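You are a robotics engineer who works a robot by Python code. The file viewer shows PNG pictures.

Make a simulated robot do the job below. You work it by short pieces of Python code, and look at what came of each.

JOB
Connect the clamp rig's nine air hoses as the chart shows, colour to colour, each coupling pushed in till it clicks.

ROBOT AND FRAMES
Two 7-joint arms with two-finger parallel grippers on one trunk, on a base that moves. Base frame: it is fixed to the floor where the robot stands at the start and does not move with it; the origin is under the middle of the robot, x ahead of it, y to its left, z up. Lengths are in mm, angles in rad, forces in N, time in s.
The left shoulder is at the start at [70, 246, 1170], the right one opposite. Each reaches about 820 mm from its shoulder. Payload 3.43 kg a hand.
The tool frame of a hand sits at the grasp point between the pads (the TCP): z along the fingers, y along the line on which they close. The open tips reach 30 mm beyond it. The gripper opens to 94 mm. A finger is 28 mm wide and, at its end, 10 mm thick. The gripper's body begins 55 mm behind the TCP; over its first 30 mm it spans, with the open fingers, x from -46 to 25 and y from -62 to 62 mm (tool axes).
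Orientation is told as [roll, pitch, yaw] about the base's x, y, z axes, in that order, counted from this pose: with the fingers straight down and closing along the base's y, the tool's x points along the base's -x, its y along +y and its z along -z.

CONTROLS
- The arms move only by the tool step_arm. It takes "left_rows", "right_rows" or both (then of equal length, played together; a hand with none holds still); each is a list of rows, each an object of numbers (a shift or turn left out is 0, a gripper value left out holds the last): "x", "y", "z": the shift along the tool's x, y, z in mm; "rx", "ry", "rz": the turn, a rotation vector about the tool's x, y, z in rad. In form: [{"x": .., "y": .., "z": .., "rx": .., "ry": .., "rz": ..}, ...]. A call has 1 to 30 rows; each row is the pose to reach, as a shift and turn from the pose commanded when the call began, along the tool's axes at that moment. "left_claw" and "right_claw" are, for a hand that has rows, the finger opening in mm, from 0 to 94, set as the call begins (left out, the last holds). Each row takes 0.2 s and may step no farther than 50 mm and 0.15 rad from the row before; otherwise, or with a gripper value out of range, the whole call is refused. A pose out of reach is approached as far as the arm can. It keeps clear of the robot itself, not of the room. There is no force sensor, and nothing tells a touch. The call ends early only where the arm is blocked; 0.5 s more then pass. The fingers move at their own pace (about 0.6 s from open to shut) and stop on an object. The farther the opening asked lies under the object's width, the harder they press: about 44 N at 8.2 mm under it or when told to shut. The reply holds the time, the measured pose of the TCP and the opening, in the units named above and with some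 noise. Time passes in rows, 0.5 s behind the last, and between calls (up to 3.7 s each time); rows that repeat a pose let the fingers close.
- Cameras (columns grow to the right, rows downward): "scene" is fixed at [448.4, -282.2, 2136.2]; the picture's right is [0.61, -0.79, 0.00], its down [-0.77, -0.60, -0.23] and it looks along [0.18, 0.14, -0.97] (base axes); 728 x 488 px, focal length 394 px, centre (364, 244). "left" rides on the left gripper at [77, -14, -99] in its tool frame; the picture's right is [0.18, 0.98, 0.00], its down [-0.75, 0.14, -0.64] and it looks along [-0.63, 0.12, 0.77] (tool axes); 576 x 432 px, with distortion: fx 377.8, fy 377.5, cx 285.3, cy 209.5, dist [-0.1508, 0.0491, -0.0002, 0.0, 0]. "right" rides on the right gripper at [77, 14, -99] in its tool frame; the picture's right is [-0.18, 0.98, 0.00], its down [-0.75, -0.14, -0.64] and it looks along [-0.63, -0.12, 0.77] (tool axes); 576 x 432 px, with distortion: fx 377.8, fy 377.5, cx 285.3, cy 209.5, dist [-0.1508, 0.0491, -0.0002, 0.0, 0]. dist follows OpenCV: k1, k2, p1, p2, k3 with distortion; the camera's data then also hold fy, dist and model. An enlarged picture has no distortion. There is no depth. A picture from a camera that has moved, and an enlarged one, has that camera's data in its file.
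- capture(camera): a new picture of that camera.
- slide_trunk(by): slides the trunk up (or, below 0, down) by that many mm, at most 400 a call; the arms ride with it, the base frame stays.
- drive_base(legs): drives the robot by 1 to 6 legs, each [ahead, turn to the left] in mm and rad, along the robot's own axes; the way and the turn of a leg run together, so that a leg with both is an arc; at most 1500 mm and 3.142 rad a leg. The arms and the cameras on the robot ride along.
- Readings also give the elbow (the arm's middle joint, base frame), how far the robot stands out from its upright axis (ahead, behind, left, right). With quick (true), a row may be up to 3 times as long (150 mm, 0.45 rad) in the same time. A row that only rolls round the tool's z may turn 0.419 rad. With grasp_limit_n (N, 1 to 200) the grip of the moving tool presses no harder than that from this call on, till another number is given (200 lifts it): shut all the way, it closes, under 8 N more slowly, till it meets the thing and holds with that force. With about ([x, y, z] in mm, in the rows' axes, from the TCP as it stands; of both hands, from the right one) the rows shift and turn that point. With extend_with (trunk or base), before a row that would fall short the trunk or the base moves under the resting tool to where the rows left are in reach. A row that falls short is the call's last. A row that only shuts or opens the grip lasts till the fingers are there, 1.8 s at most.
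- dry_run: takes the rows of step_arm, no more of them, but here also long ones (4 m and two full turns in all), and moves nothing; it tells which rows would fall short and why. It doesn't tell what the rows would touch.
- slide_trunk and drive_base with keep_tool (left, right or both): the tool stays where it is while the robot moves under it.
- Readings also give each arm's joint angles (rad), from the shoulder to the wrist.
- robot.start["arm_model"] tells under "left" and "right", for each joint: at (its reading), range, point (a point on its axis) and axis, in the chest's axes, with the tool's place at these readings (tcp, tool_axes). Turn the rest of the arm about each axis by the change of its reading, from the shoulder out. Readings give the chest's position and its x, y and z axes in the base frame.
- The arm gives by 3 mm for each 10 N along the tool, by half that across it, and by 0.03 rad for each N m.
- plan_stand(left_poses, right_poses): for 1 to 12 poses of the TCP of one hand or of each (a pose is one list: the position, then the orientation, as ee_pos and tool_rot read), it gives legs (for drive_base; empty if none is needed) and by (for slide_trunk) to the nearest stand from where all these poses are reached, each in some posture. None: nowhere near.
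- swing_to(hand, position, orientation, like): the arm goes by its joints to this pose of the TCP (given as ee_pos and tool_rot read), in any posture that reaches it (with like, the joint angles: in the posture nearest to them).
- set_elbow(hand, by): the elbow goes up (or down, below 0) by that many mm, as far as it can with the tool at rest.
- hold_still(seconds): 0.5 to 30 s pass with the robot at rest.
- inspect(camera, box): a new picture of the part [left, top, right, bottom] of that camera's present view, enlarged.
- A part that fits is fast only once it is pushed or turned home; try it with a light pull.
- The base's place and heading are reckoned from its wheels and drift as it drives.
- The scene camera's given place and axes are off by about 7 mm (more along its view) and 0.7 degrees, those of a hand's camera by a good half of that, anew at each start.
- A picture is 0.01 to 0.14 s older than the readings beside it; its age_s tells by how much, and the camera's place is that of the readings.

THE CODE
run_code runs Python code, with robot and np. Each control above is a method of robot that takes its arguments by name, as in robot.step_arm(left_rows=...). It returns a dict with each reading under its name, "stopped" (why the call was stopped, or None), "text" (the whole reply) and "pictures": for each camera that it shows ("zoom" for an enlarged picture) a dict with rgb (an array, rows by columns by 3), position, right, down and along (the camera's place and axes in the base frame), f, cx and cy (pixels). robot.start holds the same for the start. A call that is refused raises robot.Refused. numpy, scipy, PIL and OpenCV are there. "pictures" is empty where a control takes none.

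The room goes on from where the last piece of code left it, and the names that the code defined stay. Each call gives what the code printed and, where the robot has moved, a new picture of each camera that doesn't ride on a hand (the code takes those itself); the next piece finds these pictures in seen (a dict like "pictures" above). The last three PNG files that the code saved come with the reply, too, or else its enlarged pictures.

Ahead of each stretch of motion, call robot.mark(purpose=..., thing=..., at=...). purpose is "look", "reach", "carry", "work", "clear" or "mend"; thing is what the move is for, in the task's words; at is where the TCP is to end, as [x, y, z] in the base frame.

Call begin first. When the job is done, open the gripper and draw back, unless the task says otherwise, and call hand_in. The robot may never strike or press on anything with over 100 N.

Request:
begin()

```text
The code runs in /workdir/runs/start0.
time_s: 0.0
left_ee_pos: [469.4, 174.9, 1216.4]
left_tool_rot: [-0.001, 0.002, -0.001]
left_grip_width: 93.9
left_joint angles: [2.78, 0.454, 0.654, 1.644, -0.021, -1.782, 1.175]
left_elbow: [187.1, 358.0, 1412.6]
right_ee_pos: [389.6, -166.2, 1286.6]
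right_tool_rot: [0.0, -0.002, 0.003]
right_grip_width: 93.7
right_joint angles: [2.96, 0.552, 0.782, 1.735, 0.168, -2.046, 1.433]
right_elbow: [139.1, -378.0, 1422.0]
trunk travel left (down, up): [-750.0, 90.0]
robot x, y, heading: [3.3, -3.9, -0.001]
stands out: [527.0, 272.0, 435.0, 459.0]
chest position: [-0.8, 0.3, 1169.6]
chest axes: [[1.0, 0.0, -0.0001], [0.0, 1.0, 0.0], [0.0001, 0.0, 1.0]]
at 0 s; pictures: scene
```

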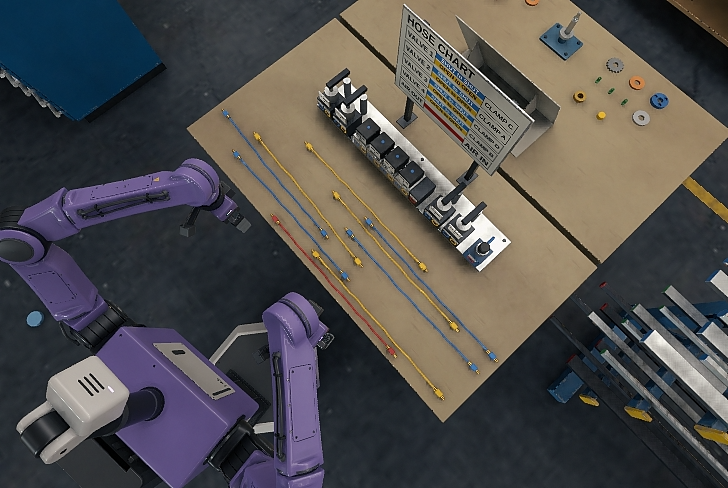

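```python
print(robot.start.keys())
print(robot.start['text'])
print(robot.start['arm_model'])
from PIL import Image
def save(p,name): Image.fromarray(p['rgb']).save(name)
r=robot.inspect(camera='scene',box=[380,0,560,180]); save(r['pictures']['zoom'],'a.png')
print({k:v for k,v in r['pictures']['zoom'].items() if k!='rgb'}, r['pictures']['zoom']['rgb'].shape)
r=robot.inspect(camera='scene',box=[300,55,430,185]); save(r['pictures']['zoom'],'b.png')
r=robot.inspect(camera='scene',box=[390,155,520,285]); save(r['pictures']['zoom'],'c.png')
```

```text
dict_keys(['stopped', 'text', 'time_s', 'left_ee_pos', 'left_tool_rot', 'left_grip_width', 'left_joint angles', 'left_elbow', 'right_ee_pos', 'right_tool_rot', 'right_grip_width', 'right_joint angles', 'right_elbow', 'trunk travel left (down, up)', 'robot x, y, heading', 'stands out', 'chest position', 'chest axes', 'pictures', 'arm_model'])
time_s: 0.0
left_ee_pos: [469.4, 174.9, 1216.4]
left_tool_rot: [-0.001, 0.002, -0.001]
left_grip_width: 93.9
left_joint angles: [2.78, 0.454, 0.654, 1.644, -0.021, -1.782, 1.175]
left_elbow: [187.1, 358.0, 1412.6]
right_ee_pos: [389.6, -166.2, 1286.6]
right_tool_rot: [0.0, -0.002, 0.003]
right_grip_width: 93.7
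right_joint angles: [2.96, 0.552, 0.782, 1.735, 0.168, -2.046, 1.433]
right_elbow: [139.1, -378.0, 1422.0]
trunk travel left (down, up): [-750.0, 90.0]
robot x, y, heading: [3.3, -3.9, -0.001]
stands out: [527.0, 272.0, 435.0, 459.0]
chest position: [-0.8, 0.3, 1169.6]
chest axes: [[1.0, 0.0, -0.0001], [0.0, 1.0, 0.0], [0.0001, 0.0, 1.0]]
{'left': {'at': [2.77961, 0.45413, 0.65502, 1.64375, -0.02059, -1.78216, 1.17408], 'range': [[-1.15192, 2.96706], [-0.40143, 2.56563], [-2.56563, 2.56563], [0.03491, 2.51327], [-2.86234, 2.86234], [-2.86234, 2.86234], [-3.00197, 3.00197]], 'point': [[69.9, 177.1, 0.1], [69.9, 246.3, 0.1], [97.5, 284.4, 73.1], [186.8, 357.1, 242.5], [284.8, 307.0, 257.4], [469.2, 175.5, 236.5], [469.3, 175.5, 181.5]], 'axis': [[0.0, -1.0, 0.0], [-0.9352, 0.0, 0.354], [-0.3181, -0.4387, -0.8404], [0.4466, 0.7127, -0.541], [-0.8108, 0.578, 0.0921], [-0.7989, -0.335, 0.4995], [-0.0009, 0.0001, 1.0]], 'slides': [False, False, False, False, False, False, False], 'tcp': [469.4, 175.5, 46.5], 'tool_axes': [[-1.0, -0.0006, -0.0009], [-0.0006, 1.0, -0.0001], [0.0009, -0.0001, -1.0]]}, 'right': {'at': [2.96008, 0.55135, 0.78173, 1.73556, 0.16668, -2.04518, 1.43257], 'range': [[-1.15192, 2.96706], [-0.40143, 2.56563], [-2.56563, 2.56563], [0.03491, 2.51327], [-2.86234, 2.86234], [-2.86234, 2.86234], [-3.00197, 3.00197]], 'point': [[69.9, -177.1, 0.1], [69.9, -246.3, 0.1], [83.2, -291.8, 72.8], [137.0, -380.2, 249.6], [223.3, -320.0, 285.4], [389.1, -165.8, 306.8], [389.2, -165.8, 251.8]], 'axis': [[0.0, -1.0, 0.0], [0.9836, 0.0, -0.1804], [0.1537, -0.5239, 0.8378], [-0.6259, 0.6045, 0.4928], [0.729, 0.6779, 0.0944], [0.8593, -0.117, -0.4979], [0.0026, 0.0002, -1.0]], 'slides': [False, False, False, False, False, False, False], 'tcp': [389.6, -165.8, 116.8], 'tool_axes':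 [[-1.0, -0.0026, -0.0026], [-0.0026, 1.0, 0.0002], [0.0026, 0.0002, -1.0]]}}
{'position': array([ 448.4, -282.2, 2136.2]), 'right': array([ 0.614 , -0.7893,  0.    ]), 'down': array([-0.7675, -0.597 , -0.2337]), 'along': array([ 0.1845,  0.1435, -0.9723]), 'f': 1068.2, 'cx': 76.6, 'cy': 661.5, 'age_s': 0.079} (488, 728, 3)
at 0 s; pictures: a.png, b.png, c.png
```

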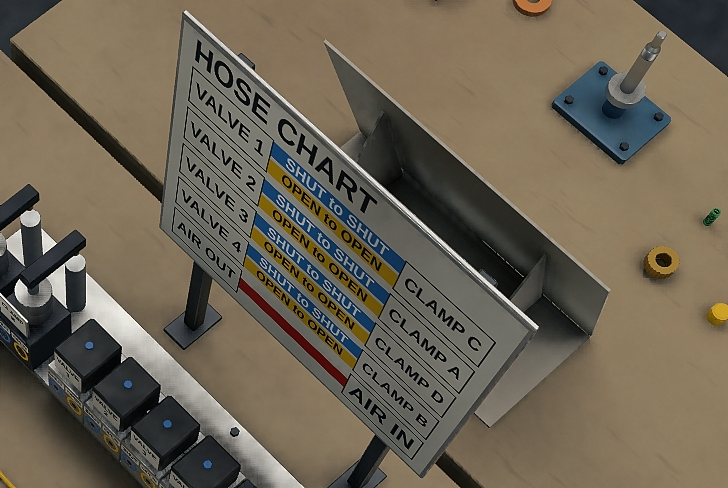

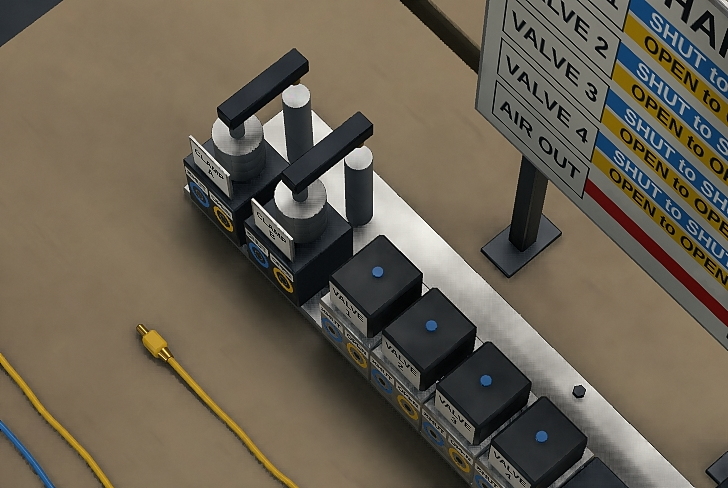

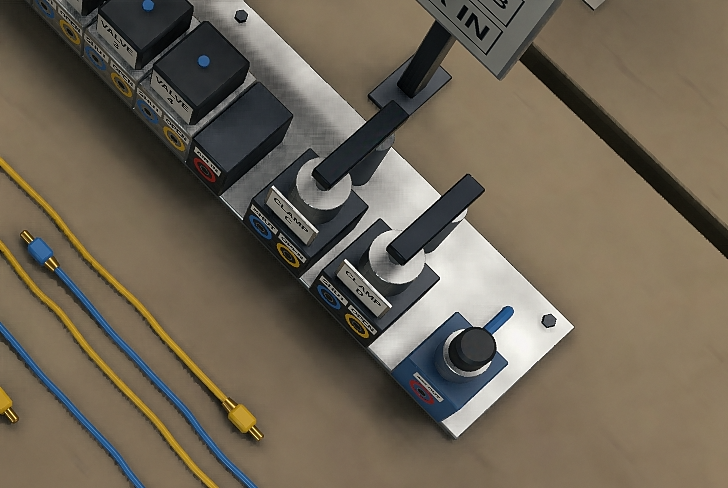

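```python
r=robot.capture(camera='left'); L0=r['pictures']['left']; save(L0,'a.png')
r=robot.capture(camera='right'); R0=r['pictures']['right'];save(R0,'b.png')
print({k:v for k,v in R0.items() if k!='rgb'})
print({k:v for k,v in L0.items() if k!='rgb'})
r=robot.inspect(camera='scene',box=[190,90,520,430]); save(r['pictures']['zoom'],'c.png')
```

```text
{'position': array([ 312. , -150.5, 1385.1]), 'right': array([1.804e-01, 9.836e-01, 6.000e-04]), 'down': array([ 0.7516, -0.1382,  0.645 ]), 'along': array([ 0.6345, -0.1159, -0.7642]), 'f': 377.8, 'cx': 285.3, 'cy': 209.5, 'fy': 377.5, 'dist': array([-0.1508,  0.0491, -0.0002,  0.    ,  0.    ]), 'model': 'radial', 'age_s': 0.02}
{'position': array([ 391.8,  162.9, 1314.4]), 'right': array([-1.840e-01,  9.829e-01,  1.000e-04]), 'down': array([0.7536, 0.1411, 0.6421]), 'along': array([ 0.6311,  0.1182, -0.7667]), 'f': 377.8, 'cx': 285.3, 'cy': 209.5, 'fy': 377.5, 'dist': array([-0.1508,  0.0491, -0.0002,  0.    ,  0.    ]), 'model': 'radial', 'age_s': 0.04}
at 0 s; pictures: a.png, b.png, c.png
```

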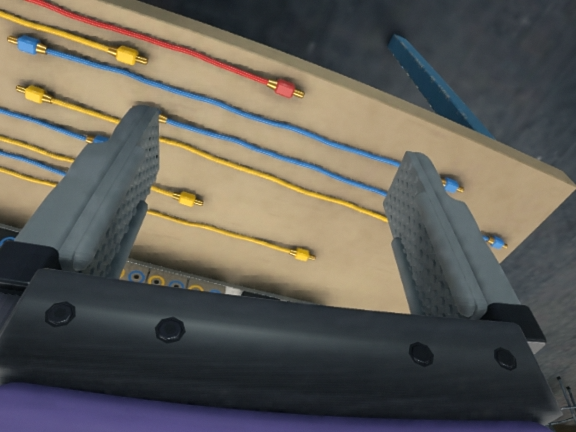

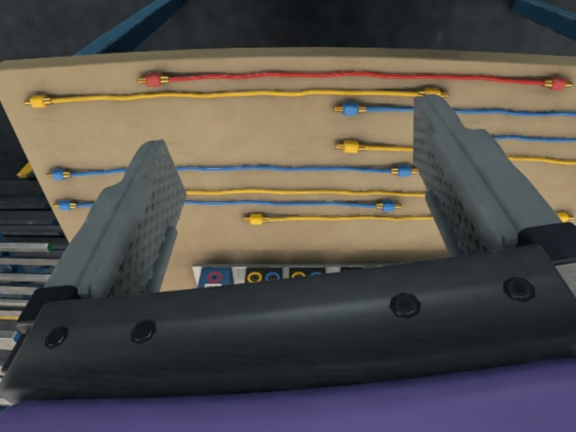

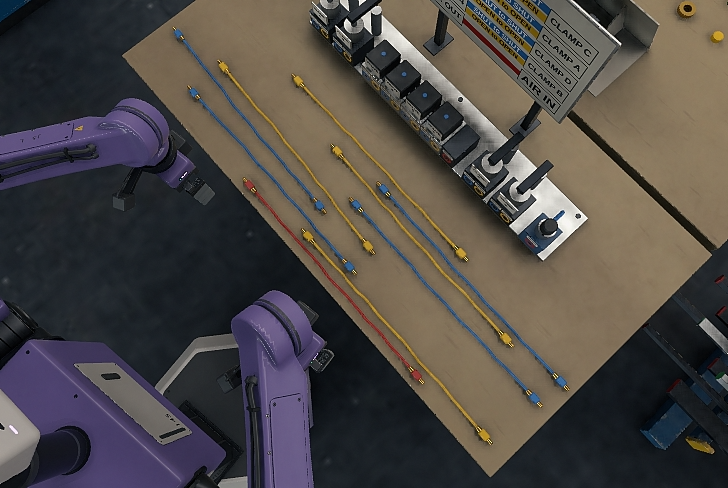

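```python
import cv2
S0=robot.capture(camera='scene')['pictures']['scene']
def ray(p,u,v):
    if 'dist' in p:
        K=np.array([[p['f'],0,p['cx']],[0,p.get('fy',p['f']),p['cy']],[0,0,1]])
        x,y=cv2.undistortPointsIter(np.array([[[u,v]]],float),K,np.array(p['dist']),None,None,(3,50,1e-10))[0,0]
    else:
        x,y=(u-p['cx'])/p['f'],(v-p['cy'])/p.get('fy',p['f'])
    d=np.array(p['along'])+x*np.array(p['right'])+y*np.array(p['down'])
    return np.array(p['position'],float),d/np.linalg.norm(d)
def proj(p,X):
    X=np.array(X,float)-p['position']
    z=X@p['along']; x=X@p['right']/z; y=X@p['down']/z
    if 'dist' in p:
        k1,k2,p1,p2,k3=p['dist']; r2=x*x+y*y; s=1+k1*r2+k2*r2*r2+k3*r2**3
        x,y=x*s+2*p1*x*y+p2*(r2+2*x*x), y*s+p1*(r2+2*y*y)+2*p2*x*y
    return np.array([p['cx']+p['f']*x,p['cy']+p.get('fy',p['f'])*y]).T
def tri(*obs):
    A=np.zeros((3,3));b=np.zeros(3);rs=[]
    for p,u,v in obs:
        o,d=ray(p,u,v);M=np.eye(3)-np.outer(d,d);A+=M;b+=M@o;rs.append((o,M))
    X=np.linalg.solve(A,b)
    return X,[round(float(np.linalg.norm(M@(X-o))),1) for o,M in rs]
def onz(p,u,v,z):
    o,d=ray(p,u,v);return o+d*(z-o[2])/d[2]
def onplane(p,u,v,P0,n):
    o,d=ray(p,u,v);return o+d*((np.array(P0)-o)@n)/(d@n)
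np.set_printoptions(precision=1,suppress=True,linewidth=160)
# coupling correspondences
for nm,obs in {'redR':[(S0,390.5,351.5),(R0,152,80)],'redL':[(S0,275.5,219.5),(R0,558,84),(L0,285,89)],
 'y1R':[(S0,439,394),(R0,38,101)],'y1L':[(S0,316.5,255),(R0,432,92),(L0,127,55)],
 'b1R':[(S0,344,276),(R0,349,109),(L0,28,45)],'b1L':[(S0,237,155),(L0,452,185)],
 'y5L':[(S0,309,146.5),(L0,303,255)],'y5R':[(S0,423,267),(R0,256,218)],
 'corner':[(S0,187,129),(L0,575,184)],'cornerR':[(S0,443,421),(R0,0,72)]}.items():
    print(nm,*tri(*obs))
r=robot.inspect(camera='scene',box=[410,310,510,410]); save(r['pictures']['zoom'],'a.png')
r=robot.inspect(camera='right',box=[110,50,206,122]); save(r['pictures']['zoom'],'b.png')
r=robot.inspect(camera='right',box=[180,230,340,310]); save(r['pictures']['zoom'],'c.png')
```

```text
redR [ 468.1 -371.   870.9] [0.4, 0.4]
redL [564.9 193.7 887.4] [11.0, 9.2, 3.4]
y1R [ 459.3 -561.9  867.8] [0.1, 0.1]
y1L [555.9   9.  881.2] [9.3, 9.5, 3.8]
b1R [ 558.8 -108.2  885.3] [5.6, 5.6, 4.2]
b1L [669.1 464.7 861.8] [7.5, 7.5]
y5L [849.  276.6 870.8] [3.1, 3.1]
y5R [ 748.1 -289.6  869.5] [5.3, 5.3]
corner [631.1 673.6 860. ] [7.4, 7.4]
cornerR [ 406.7 -622.   837.8] [3.3, 3.3]
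at 0 s; pictures: a.png, b.png, c.png
```

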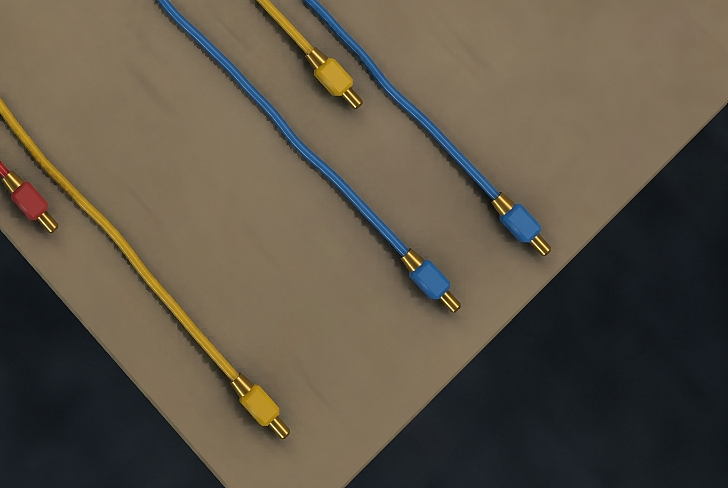

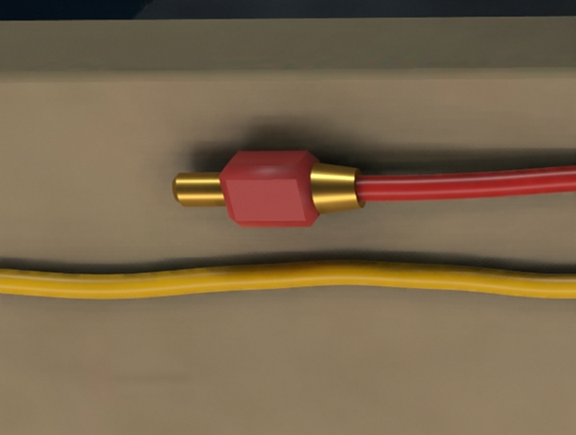

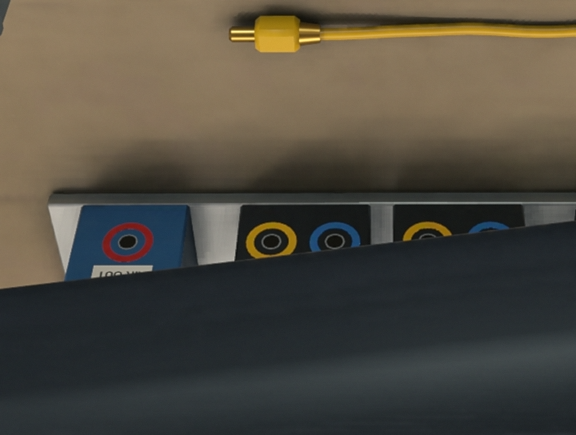

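```python
Z={}
def zoom(cam,box,name=None):
    p=robot.inspect(camera=cam,box=[int(round(b)) for b in box])['pictures']['zoom']
    if name: save(p,name)
    return p
Z['s1']=zoom('scene',[305,85,425,165],'a.png')
Z['s2']=zoom('scene',[350,140,470,220],'b.png')
Z['s3']=zoom('scene',[400,195,520,275],'c.png')
for k in Z: print({a:b for a,b in Z[k].items() if a in('f','cx','cy')})
```

```text
{'f': 2390.3, 'cx': 357.9, 'cy': 965.9}
{'f': 2390.3, 'cx': 84.9, 'cy': 632.3}
{'f': 2390.3, 'cx': -218.4, 'cy': 298.6}
at 0 s; pictures: a.png, b.png, c.png
```

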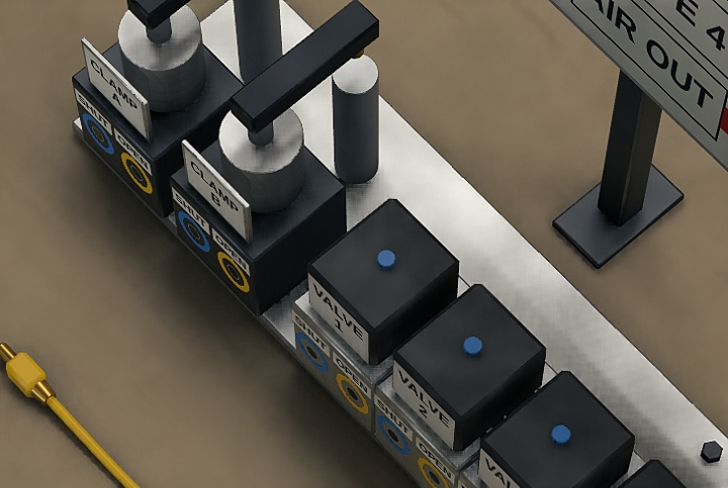

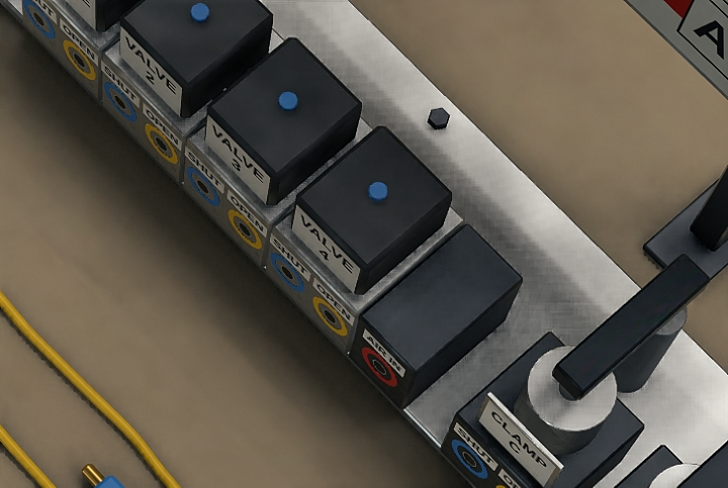

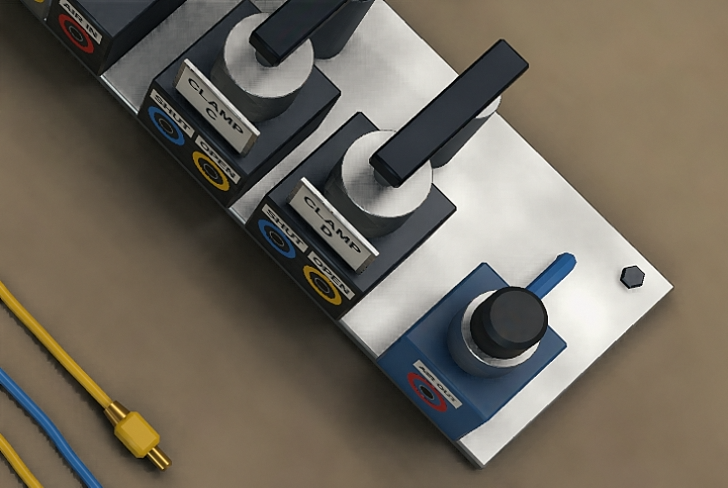

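```python
Z['base']=zoom('scene',[0,250,360,488],'a.png')
Z['lf']=zoom('left',[0,90,260,300],'b.png')
Z['lc']=zoom('left',[240,55,336,127],'c.png')
```

```text
at 0 s; pictures: a.png, b.png, c.png
```

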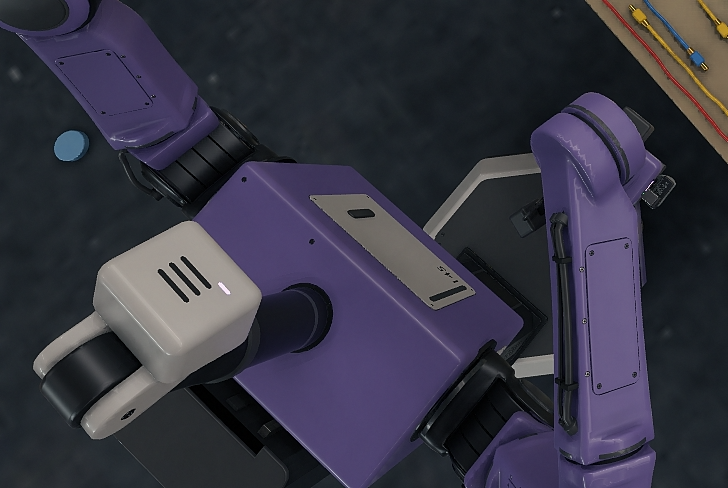

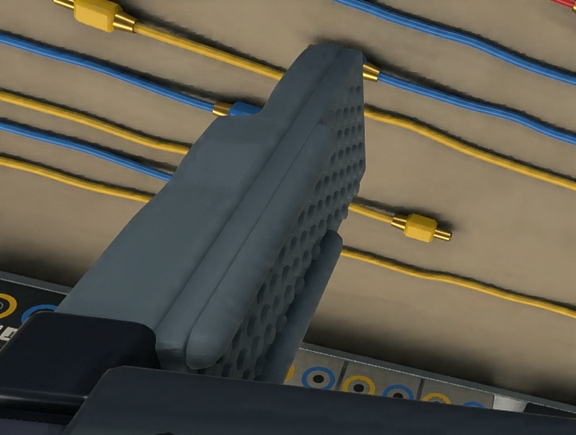

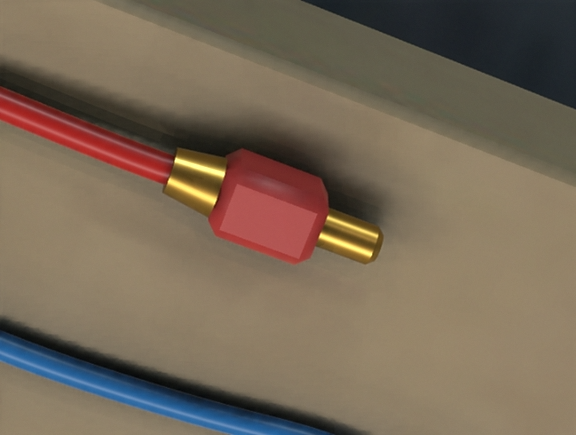

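```python
from scipy.spatial.transform import Rotation as Rot
R00=np.diag([-1.,1,-1])
def Rof(rpy): return Rot.from_euler('xyz',rpy).as_matrix()@R00
def rpyof(R): return Rot.from_matrix(R@R00.T).as_euler('xyz')
st=robot.start
def totool(st,h,X): return Rof(st[h+'_tool_rot']).T@(np.array(X)-np.array(st[h+'_ee_pos']))
Rl=Rof(st['left_tool_rot']);Pl=np.array(st['left_ee_pos'])
print('cam in tool',totool(st,'left',L0['position']),totool(st,'right',R0['position']))
for uv in [(362,55),(365,110),(365,172),(348,208),(340,240),(330,125),(205,365),(290,380),(318,44),(160,350)]:
    X=onplane(Z['lf'],*uv,Pl+Rl@np.array([0,-47,0]),Rl[:,1]); print(uv,totool(st,'left',X))
print('outer, plane x=14')
for uv in [(362,55),(318,44),(290,68),(262,108),(225,118),(190,148),(150,200),(60,310),(160,350)]:
    X=onplane(Z['lf'],*uv,Pl+Rl@np.array([12,0,0]),Rl[:,0]); print(uv,totool(st,'left',X))
print('base')
for z in (200,300):
  for uv in [(480,162),(535,155),(425,228),(515,360),(555,355)]: print(z,uv,onz(Z['base'],*uv,z))
print('chest')
for z in (1150,1250):
  for uv in [(350,168),(523,322),(247,163),(470,365)]: print(z,uv,onz(Z['base'],*uv,z))
ports_px={'A_S':('s1',97,131),'A_O':('s1',137,174),'B_S':('s1',193,233),'B_O':('s1',233,271),'1_S':('s1',312,353),'1_O':('s1',352,394),'2_S':('s1',393,436),
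'2_O':('s2',162,144),'3_S':('s2',204,187),'3_O':('s2',245,229),'4_S':('s2',288,272),'4_O':('s2',331,317),'IN':('s2',380,367),'C_S':('s3',167,126),'C_O':('s3',211,171),'D_S':('s3',277,239),'D_O':('s3',322,285),'OUT':('s3',427,392)}
prev=None
for k,(s,u,v) in ports_px.items():
    X=onz(Z[s],u,v,895); print(k,X,None if prev is None else round(np.linalg.norm(X-prev),1));prev=X
```

```text
cam in tool [ 77.8 -12.2 -97.8] [ 77.4  15.9 -98.7]
(362, 55) [ 11.  -47.   29.5]
(365, 110) [ -1.4 -47.   30.3]
(365, 172) [-15.5 -47.   28.6]
(348, 208) [-15.3 -47.   15.7]
(340, 240) [-18.6 -47.    9.5]
(330, 125) [  8.1 -47.    8.5]
(205, 365) [  5. -47. -42.]
(290, 380) [-24.1 -47.  -20.7]
(318, 44) [ 24.1 -47.    5.6]
(160, 350) [ 15.3 -47.  -48.6]
outer, plane x=14
(362, 55) [ 12.  -46.5  27.6]
(318, 44) [ 12.  -54.9  29. ]
(290, 68) [ 12.  -56.5  18.4]
(262, 108) [ 12.  -56.2   4.3]
(225, 118) [ 12.  -60.1  -0.2]
(190, 148) [ 12.  -61.4  -9.2]
(150, 200) [ 12.  -61.  -21.9]
(60, 310) [ 12.  -60.9 -42.2]
(160, 350) [ 12.  -48.8 -46.1]
base
200 (480, 162) [118.4 233.  200. ]
200 (535, 155) [211.  140.5 200. ]
200 (425, 228) [-72.6 232.7 200. ]
200 (515, 360) [-157.6 -123.   200. ]
200 (555, 355) [ -94.4 -187.2  200. ]
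300 (480, 162) [135.4 206.4 300. ]
300 (535, 155) [223.3 118.7 300. ]
300 (425, 228) [-45.7 206.2 300. ]
300 (515, 360) [-126.3 -131.2  300. ]
300 (555, 355) [ -66.3 -192.2  300. ]
chest
1150 (350, 168) [ 178.5   99.5 1150. ]
1150 (523, 322) [ 176.  -181.3 1150. ]
1150 (247, 163) [ 106.1  202.2 1150. ]
1150 (470, 365) [ 104.1 -164.  1150. ]
1250 (350, 168) [ 205.8   60.8 1250. ]
1250 (523, 322) [ 203.6 -191.5 1250. ]
1250 (247, 163) [ 140.8  153.1 1250. ]
1250 (470, 365) [ 139. -176. 1250.]
A_S [985.7 328.4 895. ] None
A_O [978.3 292.3 895. ] 36.8
B_S [968.6 242.9 895. ] 50.4
B_O [963.8 209.6 895. ] 33.7
1_S [951.1 141.9 895. ] 68.9
1_O [945.  108.3 895. ] 34.2
2_S [938.8  74.1 895. ] 34.7
2_O [933.2  40.  895. ] 34.6
3_S [926.9   5.6 895. ] 34.9
3_O [920.9 -27.6 895. ] 33.8
4_S [915.1 -61.8 895. ] 34.7
4_O [908.4 -96.3 895. ] 35.2
IN [ 901.5 -134.9  895. ] 39.2
C_S [ 888.7 -205.1  895. ] 71.4
C_O [ 882.6 -238.8  895. ] 34.2
D_S [ 873.3 -288.9  895. ] 50.9
D_O [ 867.3 -322.5  895. ] 34.2
OUT [ 853.5 -399.7  895. ] 78.4
at 0 s; pictures: none, as the robot has not moved
```

```python
from scipy import ndimage as ndi
def colmask(rgb,c):
    hsv=cv2.cvtColor(rgb,cv2.COLOR_RGB2HSV);h,s,v=[hsv[...,i].astype(int) for i in range(3)]
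    if c=='b': return (h>95)&(h<118)&(s>110)&(v>55)
    if c=='y': return (h>14)&(h<32)&(s>150)&(v>70)
    if c=='r': return ((h<7)|(h>170))&(s>110)&(v>55)
hoses_px={1:('y',(309,146.5),(423,267)),2:('b',(368,222),(492,357)),3:('y',(337,196),(454,326)),4:('b',(351,233),(473,368)),
5:('b',(226,114),(324,234)),6:('y',(258,137),(359,262)),7:('b',(237,155),(344,276)),8:('y',(316.5,255),(439,394)),9:('r',(275.5,219.5),(390.5,351.5))}
def find_body(cam,p0,uv,c,dist,half=None):
    W,H=(728,488) if cam=='scene' else (576,432)
    w,h=W/12,H/12
    l=min(max(uv[0]-w,0),W-2*w);t=min(max(uv[1]-h,0),H-2*h)
    z=zoom(cam,[l,t,l+2*w,t+2*h])
    m=colmask(z['rgb'],c); m=ndi.binary_fill_holes(ndi.binary_closing(m,iterations=2))
    rad=6.0/dist*z['f']
    dt=ndi.distance_transform_edt(m); core=dt>rad
    lab,n=ndi.label(core)
    if n==0: return None
    o,d=ray(p0,*uv); q=proj(z,o+d*dist)
    cs=np.array(ndi.center_of_mass(core,lab,range(1,n+1)))[:,::-1]
    i=np.argmin(np.linalg.norm(cs-q,axis=1))
    if np.linalg.norm(cs[i]-q)>25/dist*z['f']: return None
    return z,cs[i][0],cs[i][1]
OB={}
for k,(c,l,r_) in hoses_px.items():
    for e,uv in (('L',l),('R',r_)):
        X=onz(S0,*uv,870); o=find_body('scene',S0,uv,c,np.linalg.norm(X-S0['position']))
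        OB[(k,e)]={'scene':o}
        X=onz(*o,870); print(k,e,X,end=' | ')
        for cam,p in (('left',L0),('right',R0)):
            q=proj(p,X); 
            if 5<q[0]<571 and 5<q[1]<270:
                o=find_body(cam,p,q,c,(X-p['position'])@p['along'])
                if o: OB[(k,e)][cam]=o; print(cam,q,onz(*o,870),end=' ')
        print()
```

```text
1 L [849.1 272.9 870. ] | left [299.3 253.3] [850.9 277.1 870. ] 
1 R [ 746.8 -291.6  870. ] | right [251.9 217.2] [ 752.9 -284.6  870. ] 
2 L [758.8 -60.1 870. ] | right [380.3 204.5] [764.8 -45.3 870. ] 
2 R [ 651.1 -627.1  870. ] | right [ 64.8 203.2] [ 655.1 -630.6  870. ] 
3 L [765.2  83.1 870. ] | left [188.2 199.5] [764.2  80.6 870. ] 
3 R [ 653.4 -480.2  870. ] | 
4 L [689.8 -33.2 870. ] | right [395.4 170.8] [692.5 -18.2 870. ] 
4 R [ 587.5 -601.   870. ] | right [ 58.5 173.2] [ 589.3 -604.1  870. ] 
5 L [764.3 594.6 870. ] | left [490.1 241.9] [764.4 611.9 870. ] 
5 R [636.1  34.  870. ] | 
6 L [765.  441.9 870. ] | 
6 R [ 630.3 -114.5  870. ] | left [42.8 98.6] [ 625.1 -123.7  870. ] right [343.9 147.4] [ 631.2 -102.9  870. ] 
7 L [669.1 455.9 870. ] | left [443.6 186.1] [666.  467.9 870. ] 
7 R [ 567.3 -110.3  870. ] | left [36.7 51.2] [ 560.1 -121.   870. ] right [343.  110.9] [566.1 -98.9 870. ] 
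8 L [563.9   6.6 870. ] | left [130.4  61.1] [557.    1.6 870. ] 
8 R [ 461.2 -558.3  870. ] | right [ 39.9 102.3] [ 459.5 -558.5  870. ] 
9 L [574.1 194.2 870. ] | left [283.   93.2] [567.8 195.7 870. ] 
9 R [ 471.  -372.3  870. ] | right [152.3  82. ] [ 468.3 -370.1  870. ]
at 0 s; pictures: 060_zoom.png, 061_zoom.png, 062_zoom.png
```

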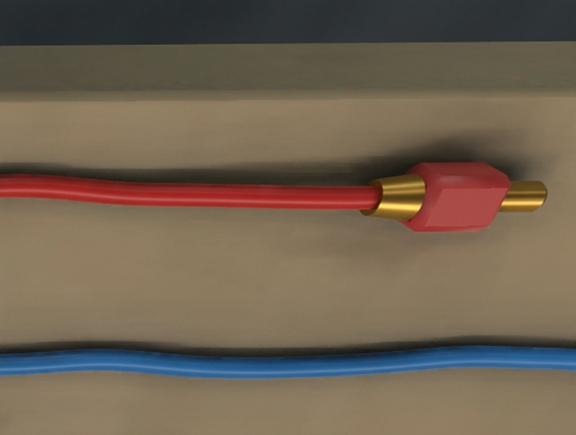

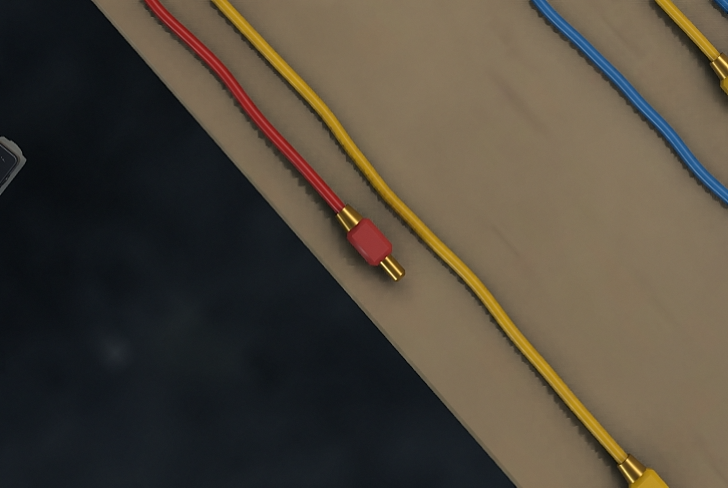

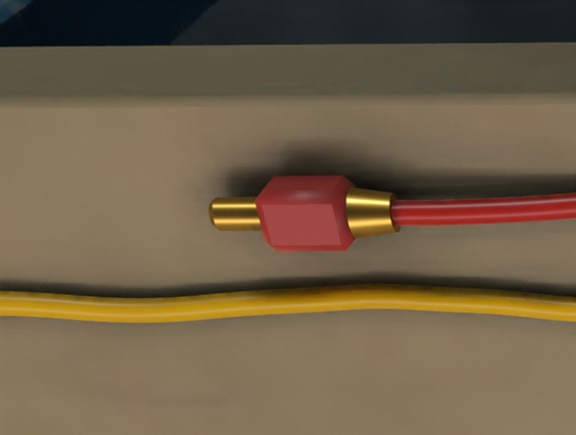

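```python
np.set_printoptions(precision=4,suppress=True,linewidth=170)
rs=[robot.capture(camera='left') for i in range(6)]
print(rs[0]['text']); print(rs[0].keys())
for r in rs:
    p=r['pictures']['left']; print(p['position'],p['along'],p['right'],r.get('left_ee_pos'),r.get('left_tool_rot'),r.get('left_joint angles'))
```

```text
taken
dict_keys(['stopped', 'text', 'taken', 'pictures'])
[ 391.8  162.9 1314.4] [ 0.6311  0.1182 -0.7667] [-0.184   0.9829  0.0001] None None None
[ 391.8  162.9 1314.4] [ 0.6311  0.1182 -0.7667] [-0.184   0.9829  0.0001] None None None
[ 391.8  162.9 1314.4] [ 0.6311  0.1182 -0.7667] [-0.184   0.9829  0.0001] None None None
[ 391.8  162.9 1314.4] [ 0.6311  0.1182 -0.7667] [-0.184   0.9829  0.0001] None None None
[ 391.8  162.9 1314.4] [ 0.6311  0.1182 -0.7667] [-0.184   0.9829  0.0001] None None None
[ 391.8  162.9 1314.4] [ 0.6311  0.1182 -0.7667] [-0.184   0.9829  0.0001] None None None
at 0 s; pictures: none, as the robot has not moved
```

```python
np.set_printoptions(precision=1,suppress=True,linewidth=170)
from scipy.optimize import least_squares
def pert(p,x):
    # x: shift (camera axes) and turn (camera axes)
    C=np.array([p['right'],p['down'],p['along']]).T
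    U,_,Vt=np.linalg.svd(C);C=U@Vt
    C2=C@Rot.from_rotvec(x[3:6]).as_matrix()
    q=dict(p);q['position']=np.array(p['position'])+C@x[:3];q['right'],q['down'],q['along']=C2.T
    return q
keys=list(OB)
cams=['scene','left','right']
def unpack(x): return {c:x[6*i:6*i+6] for i,c in enumerate(cams)},x[18],x[19:].reshape(-1,2)
def res(x):
    E,z,XY=unpack(x);r=[]
    for k,xy in zip(keys,XY):
        X=np.r_[xy,z]
        for c,(p,u,v) in OB[k].items():
            o,d=ray(pert(p,E[c]),u,v); e=(X-o)-d*((X-o)@d); r+=list(e/0.7)
    r+=list(E['scene'][:3]/np.array([4,4,7]))+list(E['scene'][3:]/0.008)
    for c in cams[1:]: r+=list(E[c][:3]/2.5)+list(E[c][3:]/0.0045)
    return np.array(r)
x0=np.r_[np.zeros(18),870,np.concatenate([onz(*OB[k]['scene'],870)[:2] for k in keys])]
s=least_squares(res,x0,loss='soft_l1',x_scale='jac')
E,zc,XY=unpack(s.x)
for c in cams: print(c,E[c][:3],np.degrees(E[c][3:]))
cov=np.linalg.inv(s.jac.T@s.jac)
print('z',zc,np.sqrt(cov[18,18]),'rms',np.sqrt(np.mean(s.fun**2)),np.abs(s.fun).max())
CP={k:np.r_[xy,zc] for k,xy in zip(keys,XY)}
PT={k:onz(pert(Z[s_],E['scene']),u,v,zc+28) for k,(s_,u,v) in ports_px.items()}
A=np.array(list(PT.values()));dv=np.linalg.svd(A-A.mean(0))[2][0];dv*=np.sign(dv[1]);du=np.array([dv[1],-dv[0],0]);print(dv*1000,np.arctan2(du[1],du[0]))
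for k in PT: print(k,PT[k],round(PT[k]@du,1),round(PT[k]@dv,1))
for k in CP: print(k,CP[k],round(CP[k]@du,1),round(CP[k]@dv,1))
for uv in [(187,129),(443,421)]:
    X=onz(pert(S0,E['scene']),*uv,zc-8);print('corner',X,X@du,X@dv)
```

```text
scene [-2.   1.   0.3] [-0.1 -0.6 -0. ]
left [ 0.8  0.5 -0.4] [-0.1  0.  -0.1]
right [-1.   0.3  1.1] [ 0.2 -0.2  0. ]
z 894.6060645777574 4.2347297718577 rms 0.2978889466869836 1.3031982616562898
[176.7 984.3   0. ] -0.17763868964279375
A_S [960.8 325.3 922.6] 888.1 490.0
A_O [953.5 290.  922.6] 887.3 453.9
B_S [944.1 241.5 922.6] 886.6 404.5
B_O [939.4 208.8 922.6] 887.7 371.6
1_S [927.  142.6 922.6] 887.2 304.1
1_O [921.1 109.7 922.6] 887.2 270.7
2_S [915.   76.3 922.6] 887.2 236.8
2_O [909.6  42.9 922.6] 887.7 202.9
3_S [903.5   9.3 922.6] 887.7 168.8
3_O [897.7 -23.2 922.6] 887.6 135.8
4_S [892.  -56.6 922.6] 888.0 101.9
4_O [885.6 -90.4 922.6] 887.6 67.5
IN [ 878.8 -128.1  922.6] 887.6 29.3
C_S [ 866.4 -196.6  922.6] 887.5 -40.4
C_O [ 860.5 -229.5  922.6] 887.5 -73.8
D_S [ 851.5 -278.3  922.6] 887.3 -123.5
D_O [ 845.6 -311.2  922.6] 887.3 -156.8
OUT [ 832.2 -386.4  922.6] 887.4 -233.3
(1, 'L') [828.4 272.8 894.6] 767.1 414.9
(1, 'R') [ 729.1 -281.1  894.6] 767.3 -147.8
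(2, 'L') [740.6 -54.2 894.6] 738.5 77.6
(2, 'R') [ 636.  -609.4  894.6] 733.7 -487.5
(3, 'L') [746.4  86.3 894.6] 719.4 216.8
(3, 'R') [ 638.1 -465.9  894.6] 710.3 -345.8
(4, 'L') [672.8 -28.1 894.6] 667.1 91.3
(4, 'R') [ 573.8 -584.2  894.6] 668.0 -473.6
(5, 'L') [745.2 590.  894.6] 629.2 712.4
(5, 'R') [620.3  37.9 894.6] 603.8 146.9
(6, 'L') [746.  439.3 894.6] 656.7 564.2
(6, 'R') [ 614.6 -107.9  894.6] 624.0 2.4
(7, 'L') [652.  453.2 894.6] 561.6 561.3
(7, 'R') [ 552.8 -104.3  894.6] 562.6 -4.9
(8, 'L') [549.6  11.  894.6] 539.0 108.0
(8, 'R') [ 450.5 -542.2  894.6] 539.2 -454.0
(9, 'L') [559.3 195.2 894.6] 516.0 291.0
(9, 'R') [ 459.3 -361.3  894.6] 515.9 -274.5
corner [618.4 660.5 886.6] 491.97725718510503 759.3507070371314
corner [ 394.8 -600.4  886.6] 494.6898566787501 -521.1989522645746
at 0 s; pictures: none, as the robot has not moved
```

```python
Zs={k:pert(Z[k],E['scene']) for k in('s1','s2','s3')}
F0=du*887.5
def rel(X): return np.array([X@du-887.5,X@dv,X[2]-922.6])
print('block top front',rel(onplane(Zs['s1'],170,180,F0,du)),'bottom',rel(onplane(Zs['s1'],260,314,F0,du)))
print('label top',rel(onplane(Zs['s1'],184,141,F0+du*3,du)))
print('valve top',rel(onplane(Zs['s1'],370,320,F0+du*4,du)),rel(onplane(Zs['s1'],308,262,F0+du*4,du)))
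print('plate corner',rel(onplane(Zs['s3'],482,468,F0,du)))
print('cyl top',rel(onplane(Zs['s1'],261,140,dv*388,dv)),'arm front top',rel(onplane(Zs['s1'],241,107,dv*388,dv)),'cyl front',rel(onplane(Zs['s1'],232,166,dv*388,dv)))
print('reg top',rel(onplane(Zs['s3'],517,317,dv*-233.3,dv)),'front',rel(onplane(Zs['s3'],495,338,dv*-233.3,dv)))
HEAD=float(np.arctan2(du[1],du[0]))
def Rt(yaw,tilt): return Rof([0,-tilt,yaw])
def row_from(P0,R0,P,R):
    t=R0.T@(np.array(P)-P0); w=Rot.from_matrix(R0.T@R).as_rotvec()
    return dict(x=float(t[0]),y=float(t[1]),z=float(t[2]),rx=float(w[0]),ry=float(w[1]),rz=float(w[2]))
TH=np.radians(16); CT=np.array([-3.5,0,28.])
def pose_for(C,yaw,th=None):
    R=Rt(yaw,TH if th is None else th); return np.array(C)-R@CT,R
def virt(C,yaw,ub,vb):
    return np.array([C@du-ub,C@dv-vb,C[2]]),yaw-HEAD
def hose_yaw(k,e):
    d=CP[(k,'L')]-CP[(k,'R')]; d=d if e=='L' else -d
    return float(np.arctan2(d[1],d[0]))
plan=[(2,'A_S','2_S'),(3,'A_O','2_O'),(1,'1_O','C_O'),(4,'3_S','D_S'),(6,'B_O','4_O'),(5,'B_S','4_S'),(7,'1_S','C_S'),(8,'3_O','D_O'),(9,'IN','OUT')]
def test(k,pl,pr,ub,vb):
    rows={}
    for h,e,pt in(('left','L',pl),('right','R',pr)):
        P0=np.array(st[h+'_ee_pos']);R0_=Rof(st[h+'_tool_rot'])
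        C=CP[(k,e)];y=hose_yaw(k,e);up=np.array([0,0,1.])
        way=[(C+up*120,y),(C,y),(C+up*120,y),(PT[pt]-du*60+up*100,HEAD),(PT[pt]-du*8,HEAD)]
        rows[h+'_rows']=[row_from(P0,R0_,*pose_for(*virt(c,yy,ub,vb))) for c,yy in way]
    return robot.dry_run(**rows)
for p in plan:
    r=test(*p,270,110); print(p,r['text'])
```

```text
block top front [  0.  421.1  33.1] bottom [  0.  349.7 -18.6]
label top [  3.  406.3  85. ]
valve top [  4.  259.9  92.2] [  4.  308.3  87.2]
plate corner [   0.  -281.5  -23.1]
cyl top [ 40.  388.   68.2] arm front top [ 29.  388.  110.1] cyl front [ 19.2 388.   65.7]
reg top [  24.8 -233.3  100.1] front [   7.5 -233.3  105.9]
(2, 'A_S', '2_S') left hand would fall short: row 1, 2, 3 (row 1: the arm would meet the robot's body; short by 6.0 mm and 0.035 rad; another posture of the arm reaches the last pose; with extend_with the robot looks for a place from which the rows are in reach)
(3, 'A_O', '2_O') every row is in reach
(1, '1_O', 'C_O') every row is in reach
(4, '3_S', 'D_S') left hand would fall short: row 1, 2, 3 (row 1: the arm would meet the robot's body; short by 17.0 mm and 0.105 rad; another posture of the arm reaches the last pose; with extend_with the robot looks for a place from which the rows are in reach)
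(6, 'B_O', '4_O') every row is in reach
(5, 'B_S', '4_S') right hand would fall short: row 1, 2, 3, 4 (row 1: the arm would meet the robot's body; short by 11.0 mm and 0.052 rad; another posture of the arm reaches the last pose; with extend_with the robot looks for a place from which the rows are in reach)
(7, '1_S', 'C_S') every row is in reach
(8, '3_O', 'D_O') left hand would fall short: row 1, 2, 3 (row 1: joint 1, 7 at its end (1 is at the shoulder); short by 4.0 mm and 0.017 rad; another posture of the arm reaches the last pose; with extend_with the robot looks for a place from which the rows are in reach)
right hand would fall short: row 1, 2, 3, 4 (row 1: joint 1, 6 at its end (1 is at the shoulder); short by 238.0 mm and 0.785 rad; another posture of the arm reaches the last pose; with extend_with the robot looks for a place from which the rows are in reach)
(9, 'IN', 'OUT') left hand would fall short: row 1, 2, 3 (row 1: joint 4, 7 at its end (1 is at the shoulder); short by 45.0 mm and 0.227 rad; another posture of the arm reaches the last pose; with extend_with the robot looks for a place from which the rows are in reach)
right hand would fall short: row 1, 2, 3, 4 (row 1: joint 1, 4, 7 at its end (1 is at the shoulder); short by 122.0 mm and 0.559 rad; another posture of the arm reaches the last pose; with extend_with the robot looks for a place from which the rows are in reach)
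at 0 s; pictures: scene
```

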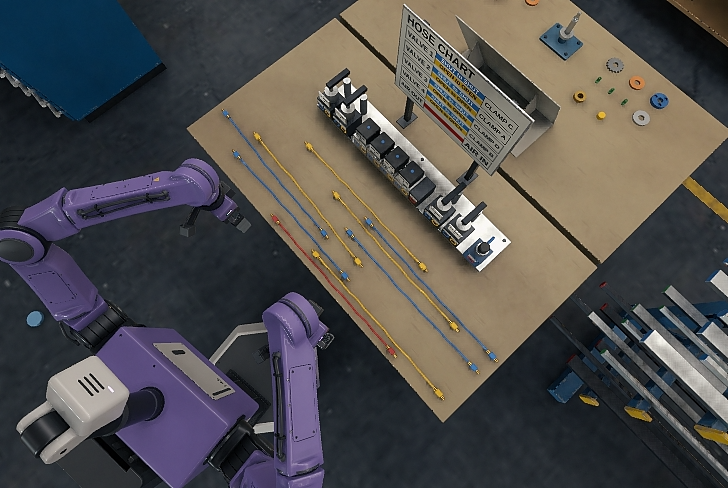

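```python
import time,re
TH=np.radians(19); CT=np.array([-3.5,0,29.])
def virt(C,yaw,ub,vb,dz=0,dh=0):
    a,b=C@du-ub,C@dv-vb;c,s_=np.cos(dh),np.sin(dh)
    return np.array([c*a+s_*b,-s_*a+c*b,C[2]-dz]),yaw-HEAD-dh
def test(k,pl,pr,ub,vb,dz=0,dh=0):
    rows={}
    for h,e,pt in(('left','L',pl),('right','R',pr)):
        P0=np.array(st[h+'_ee_pos']);R0_=Rof(st[h+'_tool_rot'])
        C=CP[(k,e)];y=hose_yaw(k,e);up=np.array([0,0,1.])
        way=[(PT[pt]-du*100+up*100,HEAD),(C+up*70,y),(C,y),(C+up*100,y),(PT[pt]-du*60+up*100,HEAD),(PT[pt]-du*5,HEAD)]
        rows[h+'_rows']=[row_from(P0,R0_,*pose_for(*virt(c,yy,ub,vb,dz,dh))) for c,yy in way]
    return robot.dry_run(**rows)
def brief(t):
    if t.startswith('every'): return '.'
    return '/'.join(m[0][0].upper()+m[1].replace(', ','')+('b' if 'body' in m[2] else 'j' if 'joint' in m[2] else 'o')+m[3] for m in re.findall(r'(left|right) hand would fall short: row ([\d, ]+) \(row \d+: ([^;]*); short by (\d+)',t))
t0=time.time()
for dz in (0,80):
  for ub in (210,240,270):
    for vb in (70,110):
        print(dz,ub,vb,[brief(test(*p,ub,vb,dz)['text']) for p in plan],round(time.time()-t0))
```

```text
0 210 70 ['R56j23', 'R6j64', '.', '.', '.', 'R2345b39', 'R3b12', 'L34b66', 'R2345j26'] 8
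0 210 110 ['L4b23/R6j58', '.', '.', 'L234b5', '.', 'R2345b26', '.', 'L234b22', 'R234j14'] 16
0 240 70 ['R6j91', 'R6j6', '.', 'L34b37', 'R3b12', 'R2345b45', 'R3b21', 'L34b57', 'L234j33/R2345j67'] 24
0 240 110 ['L234b9', '.', '.', 'L234b9', '.', 'R2345b31', '.', 'L234b20', 'L234j5/R2345j58'] 30
0 270 70 ['R6j34', '.', '.', 'L34b68', 'R3b29', 'R2345b51', 'R3b25', 'L34b60', 'L2345j67/R2345j114'] 36
0 270 110 ['L234b15', '.', '.', 'L234b12', '.', 'R2345b40', '.', 'L234b22', 'L234j36/R2345j102'] 41
80 210 70 ['R56j19', 'R6j75', '.', 'L3b7', 'R3b28', 'R2345b45', 'R234b14', 'L234b35', 'L3b33/R234j7'] 50
80 210 110 ['R6b73', 'R6j21', '.', 'L234b7', '.', 'R2345b33', 'R34b53', 'L2345b46', 'L346b57/R34j41'] 58
80 240 70 ['R6j98', 'R6b31', '.', 'L234b4', 'R234b5', 'R2345b50', 'R234b18', 'L2345b42', 'L234j18/R2345j54'] 65
80 240 110 ['L234b18/R6b28', '.', '.', 'L234b14', 'R3b12', 'R2345b39', 'R34b69', 'L2345b57', 'L34b68/R2345j43'] 72
80 270 70 ['R6b54', '.', '.', 'L234b10', 'R234b15', 'R2345b57', 'R234b25', 'L2345b51', 'L2345j55/R2345j104'] 79
80 270 110 ['L234b16', '.', '.', 'L2345b18', 'R34b64', 'R2345b47', 'R234b6', 'L2345b65', 'L234j24/R2345j93'] 86
at 0 s; pictures: scene
```

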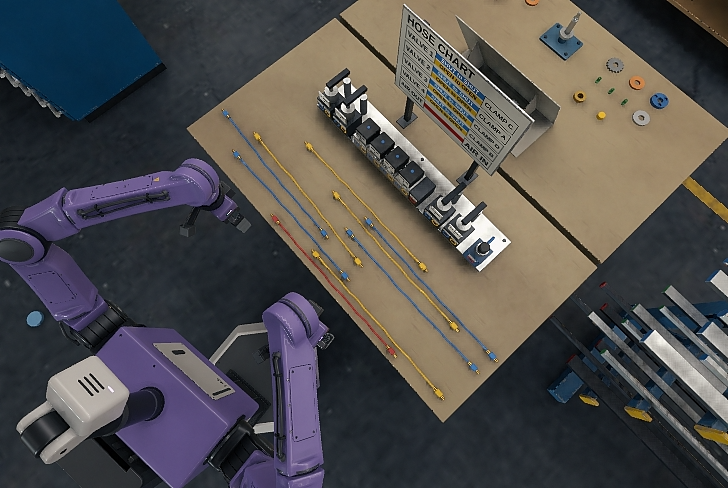

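```python
t0=time.time()
for dz in (-60,-120):
  for ub in (240,):
    for vb in (110,):
        print(dz,ub,vb,[brief(test(*p,ub,vb,dz)['text']) for p in plan],round(time.time()-t0))
for ub in (180,220,260):
    for dh in (-0.3,-0.15,0.15,0.3):
        print(ub,dh,[brief(test(*p,ub,110,0,dh)['text']) for p in plan],round(time.time()-t0))
```

```text
-60 240 110 ['L234b7', '.', '.', 'L234b8', '.', 'R234b22', '.', 'L34b54', 'L234j20/R2345j42'] 6
-120 240 110 ['L234b16/R6b20', '.', '.', 'L234b3', '.', 'R234b12', 'L2345j68/R24j3', 'L24j12', 'L2345j42/R2345j72'] 13
180 -0.3 ['R1256b110', 'R1256j70', 'R6o18', 'R6o10', 'R6b113', 'R23456b52', 'R6j27', 'L3b32/R6o9', 'L2345j38/R6o20'] 22
180 -0.15 ['R156b44', 'R156b7', '.', '.', 'R6j7', 'R23456b33', '.', 'L34b66', '.'] 29
180 0.15 ['L2345j38/R6j18', '.', '.', 'L234b14', '.', 'R234b11', '.', 'L23456b36', 'L56b37/R234j18'] 38
180 0.3 ['L23456j93', 'L6o19', 'L6j24', 'L23456j36', 'L6o10', 'L6o10/R34b47', 'L6o11', 'L23456b45', 'L1256j58/R2345j61'] 50
220 -0.3 ['R1256j71', 'R156j37', '.', '.', 'R6j16', 'R23456b51', 'R3b21', 'L34b42', 'L2345j80'] 58
220 -0.15 ['R156b10', 'R6b112', '.', 'L3b20', '.', 'R2345b39', '.', 'L34b71', 'L234j32'] 66
220 0.15 ['L234b26', '.', '.', 'L2345b17', '.', 'R234b15', '.', 'L2345b40', 'L56b9/R2345j77'] 73
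220 0.3 ['L2345j58', '.', '.', 'L2345b25', '.', 'R34b70', 'R4j15', 'L23456b52', 'L156j25/R2345j113'] 81
260 -0.3 ['R156j46', 'R156j12', '.', 'L3b9', 'R34b46', 'R2345b55', 'L2345j208/R34b45', 'L234j6', 'L2345j119'] 88
260 -0.15 ['R56b12', 'R6j19', '.', 'L34b71', 'R3b11', 'R2345b43', 'L2345j118/R3b12', 'L234b5', 'L2345j73/R2345j32'] 95
260 0.15 ['L234b28', '.', '.', 'L2345b19', '.', 'R234b19', 'R4j10', 'L2345b49', 'L6b29/R2345j130'] 102
260 0.3 ['L2345j48', '.', '.', 'L2345b27', '.', 'R234b6', 'R2345j56', 'L2345b63/R2345j78', 'L56b57/R2345j162'] 108
at 0 s; pictures: scene
```

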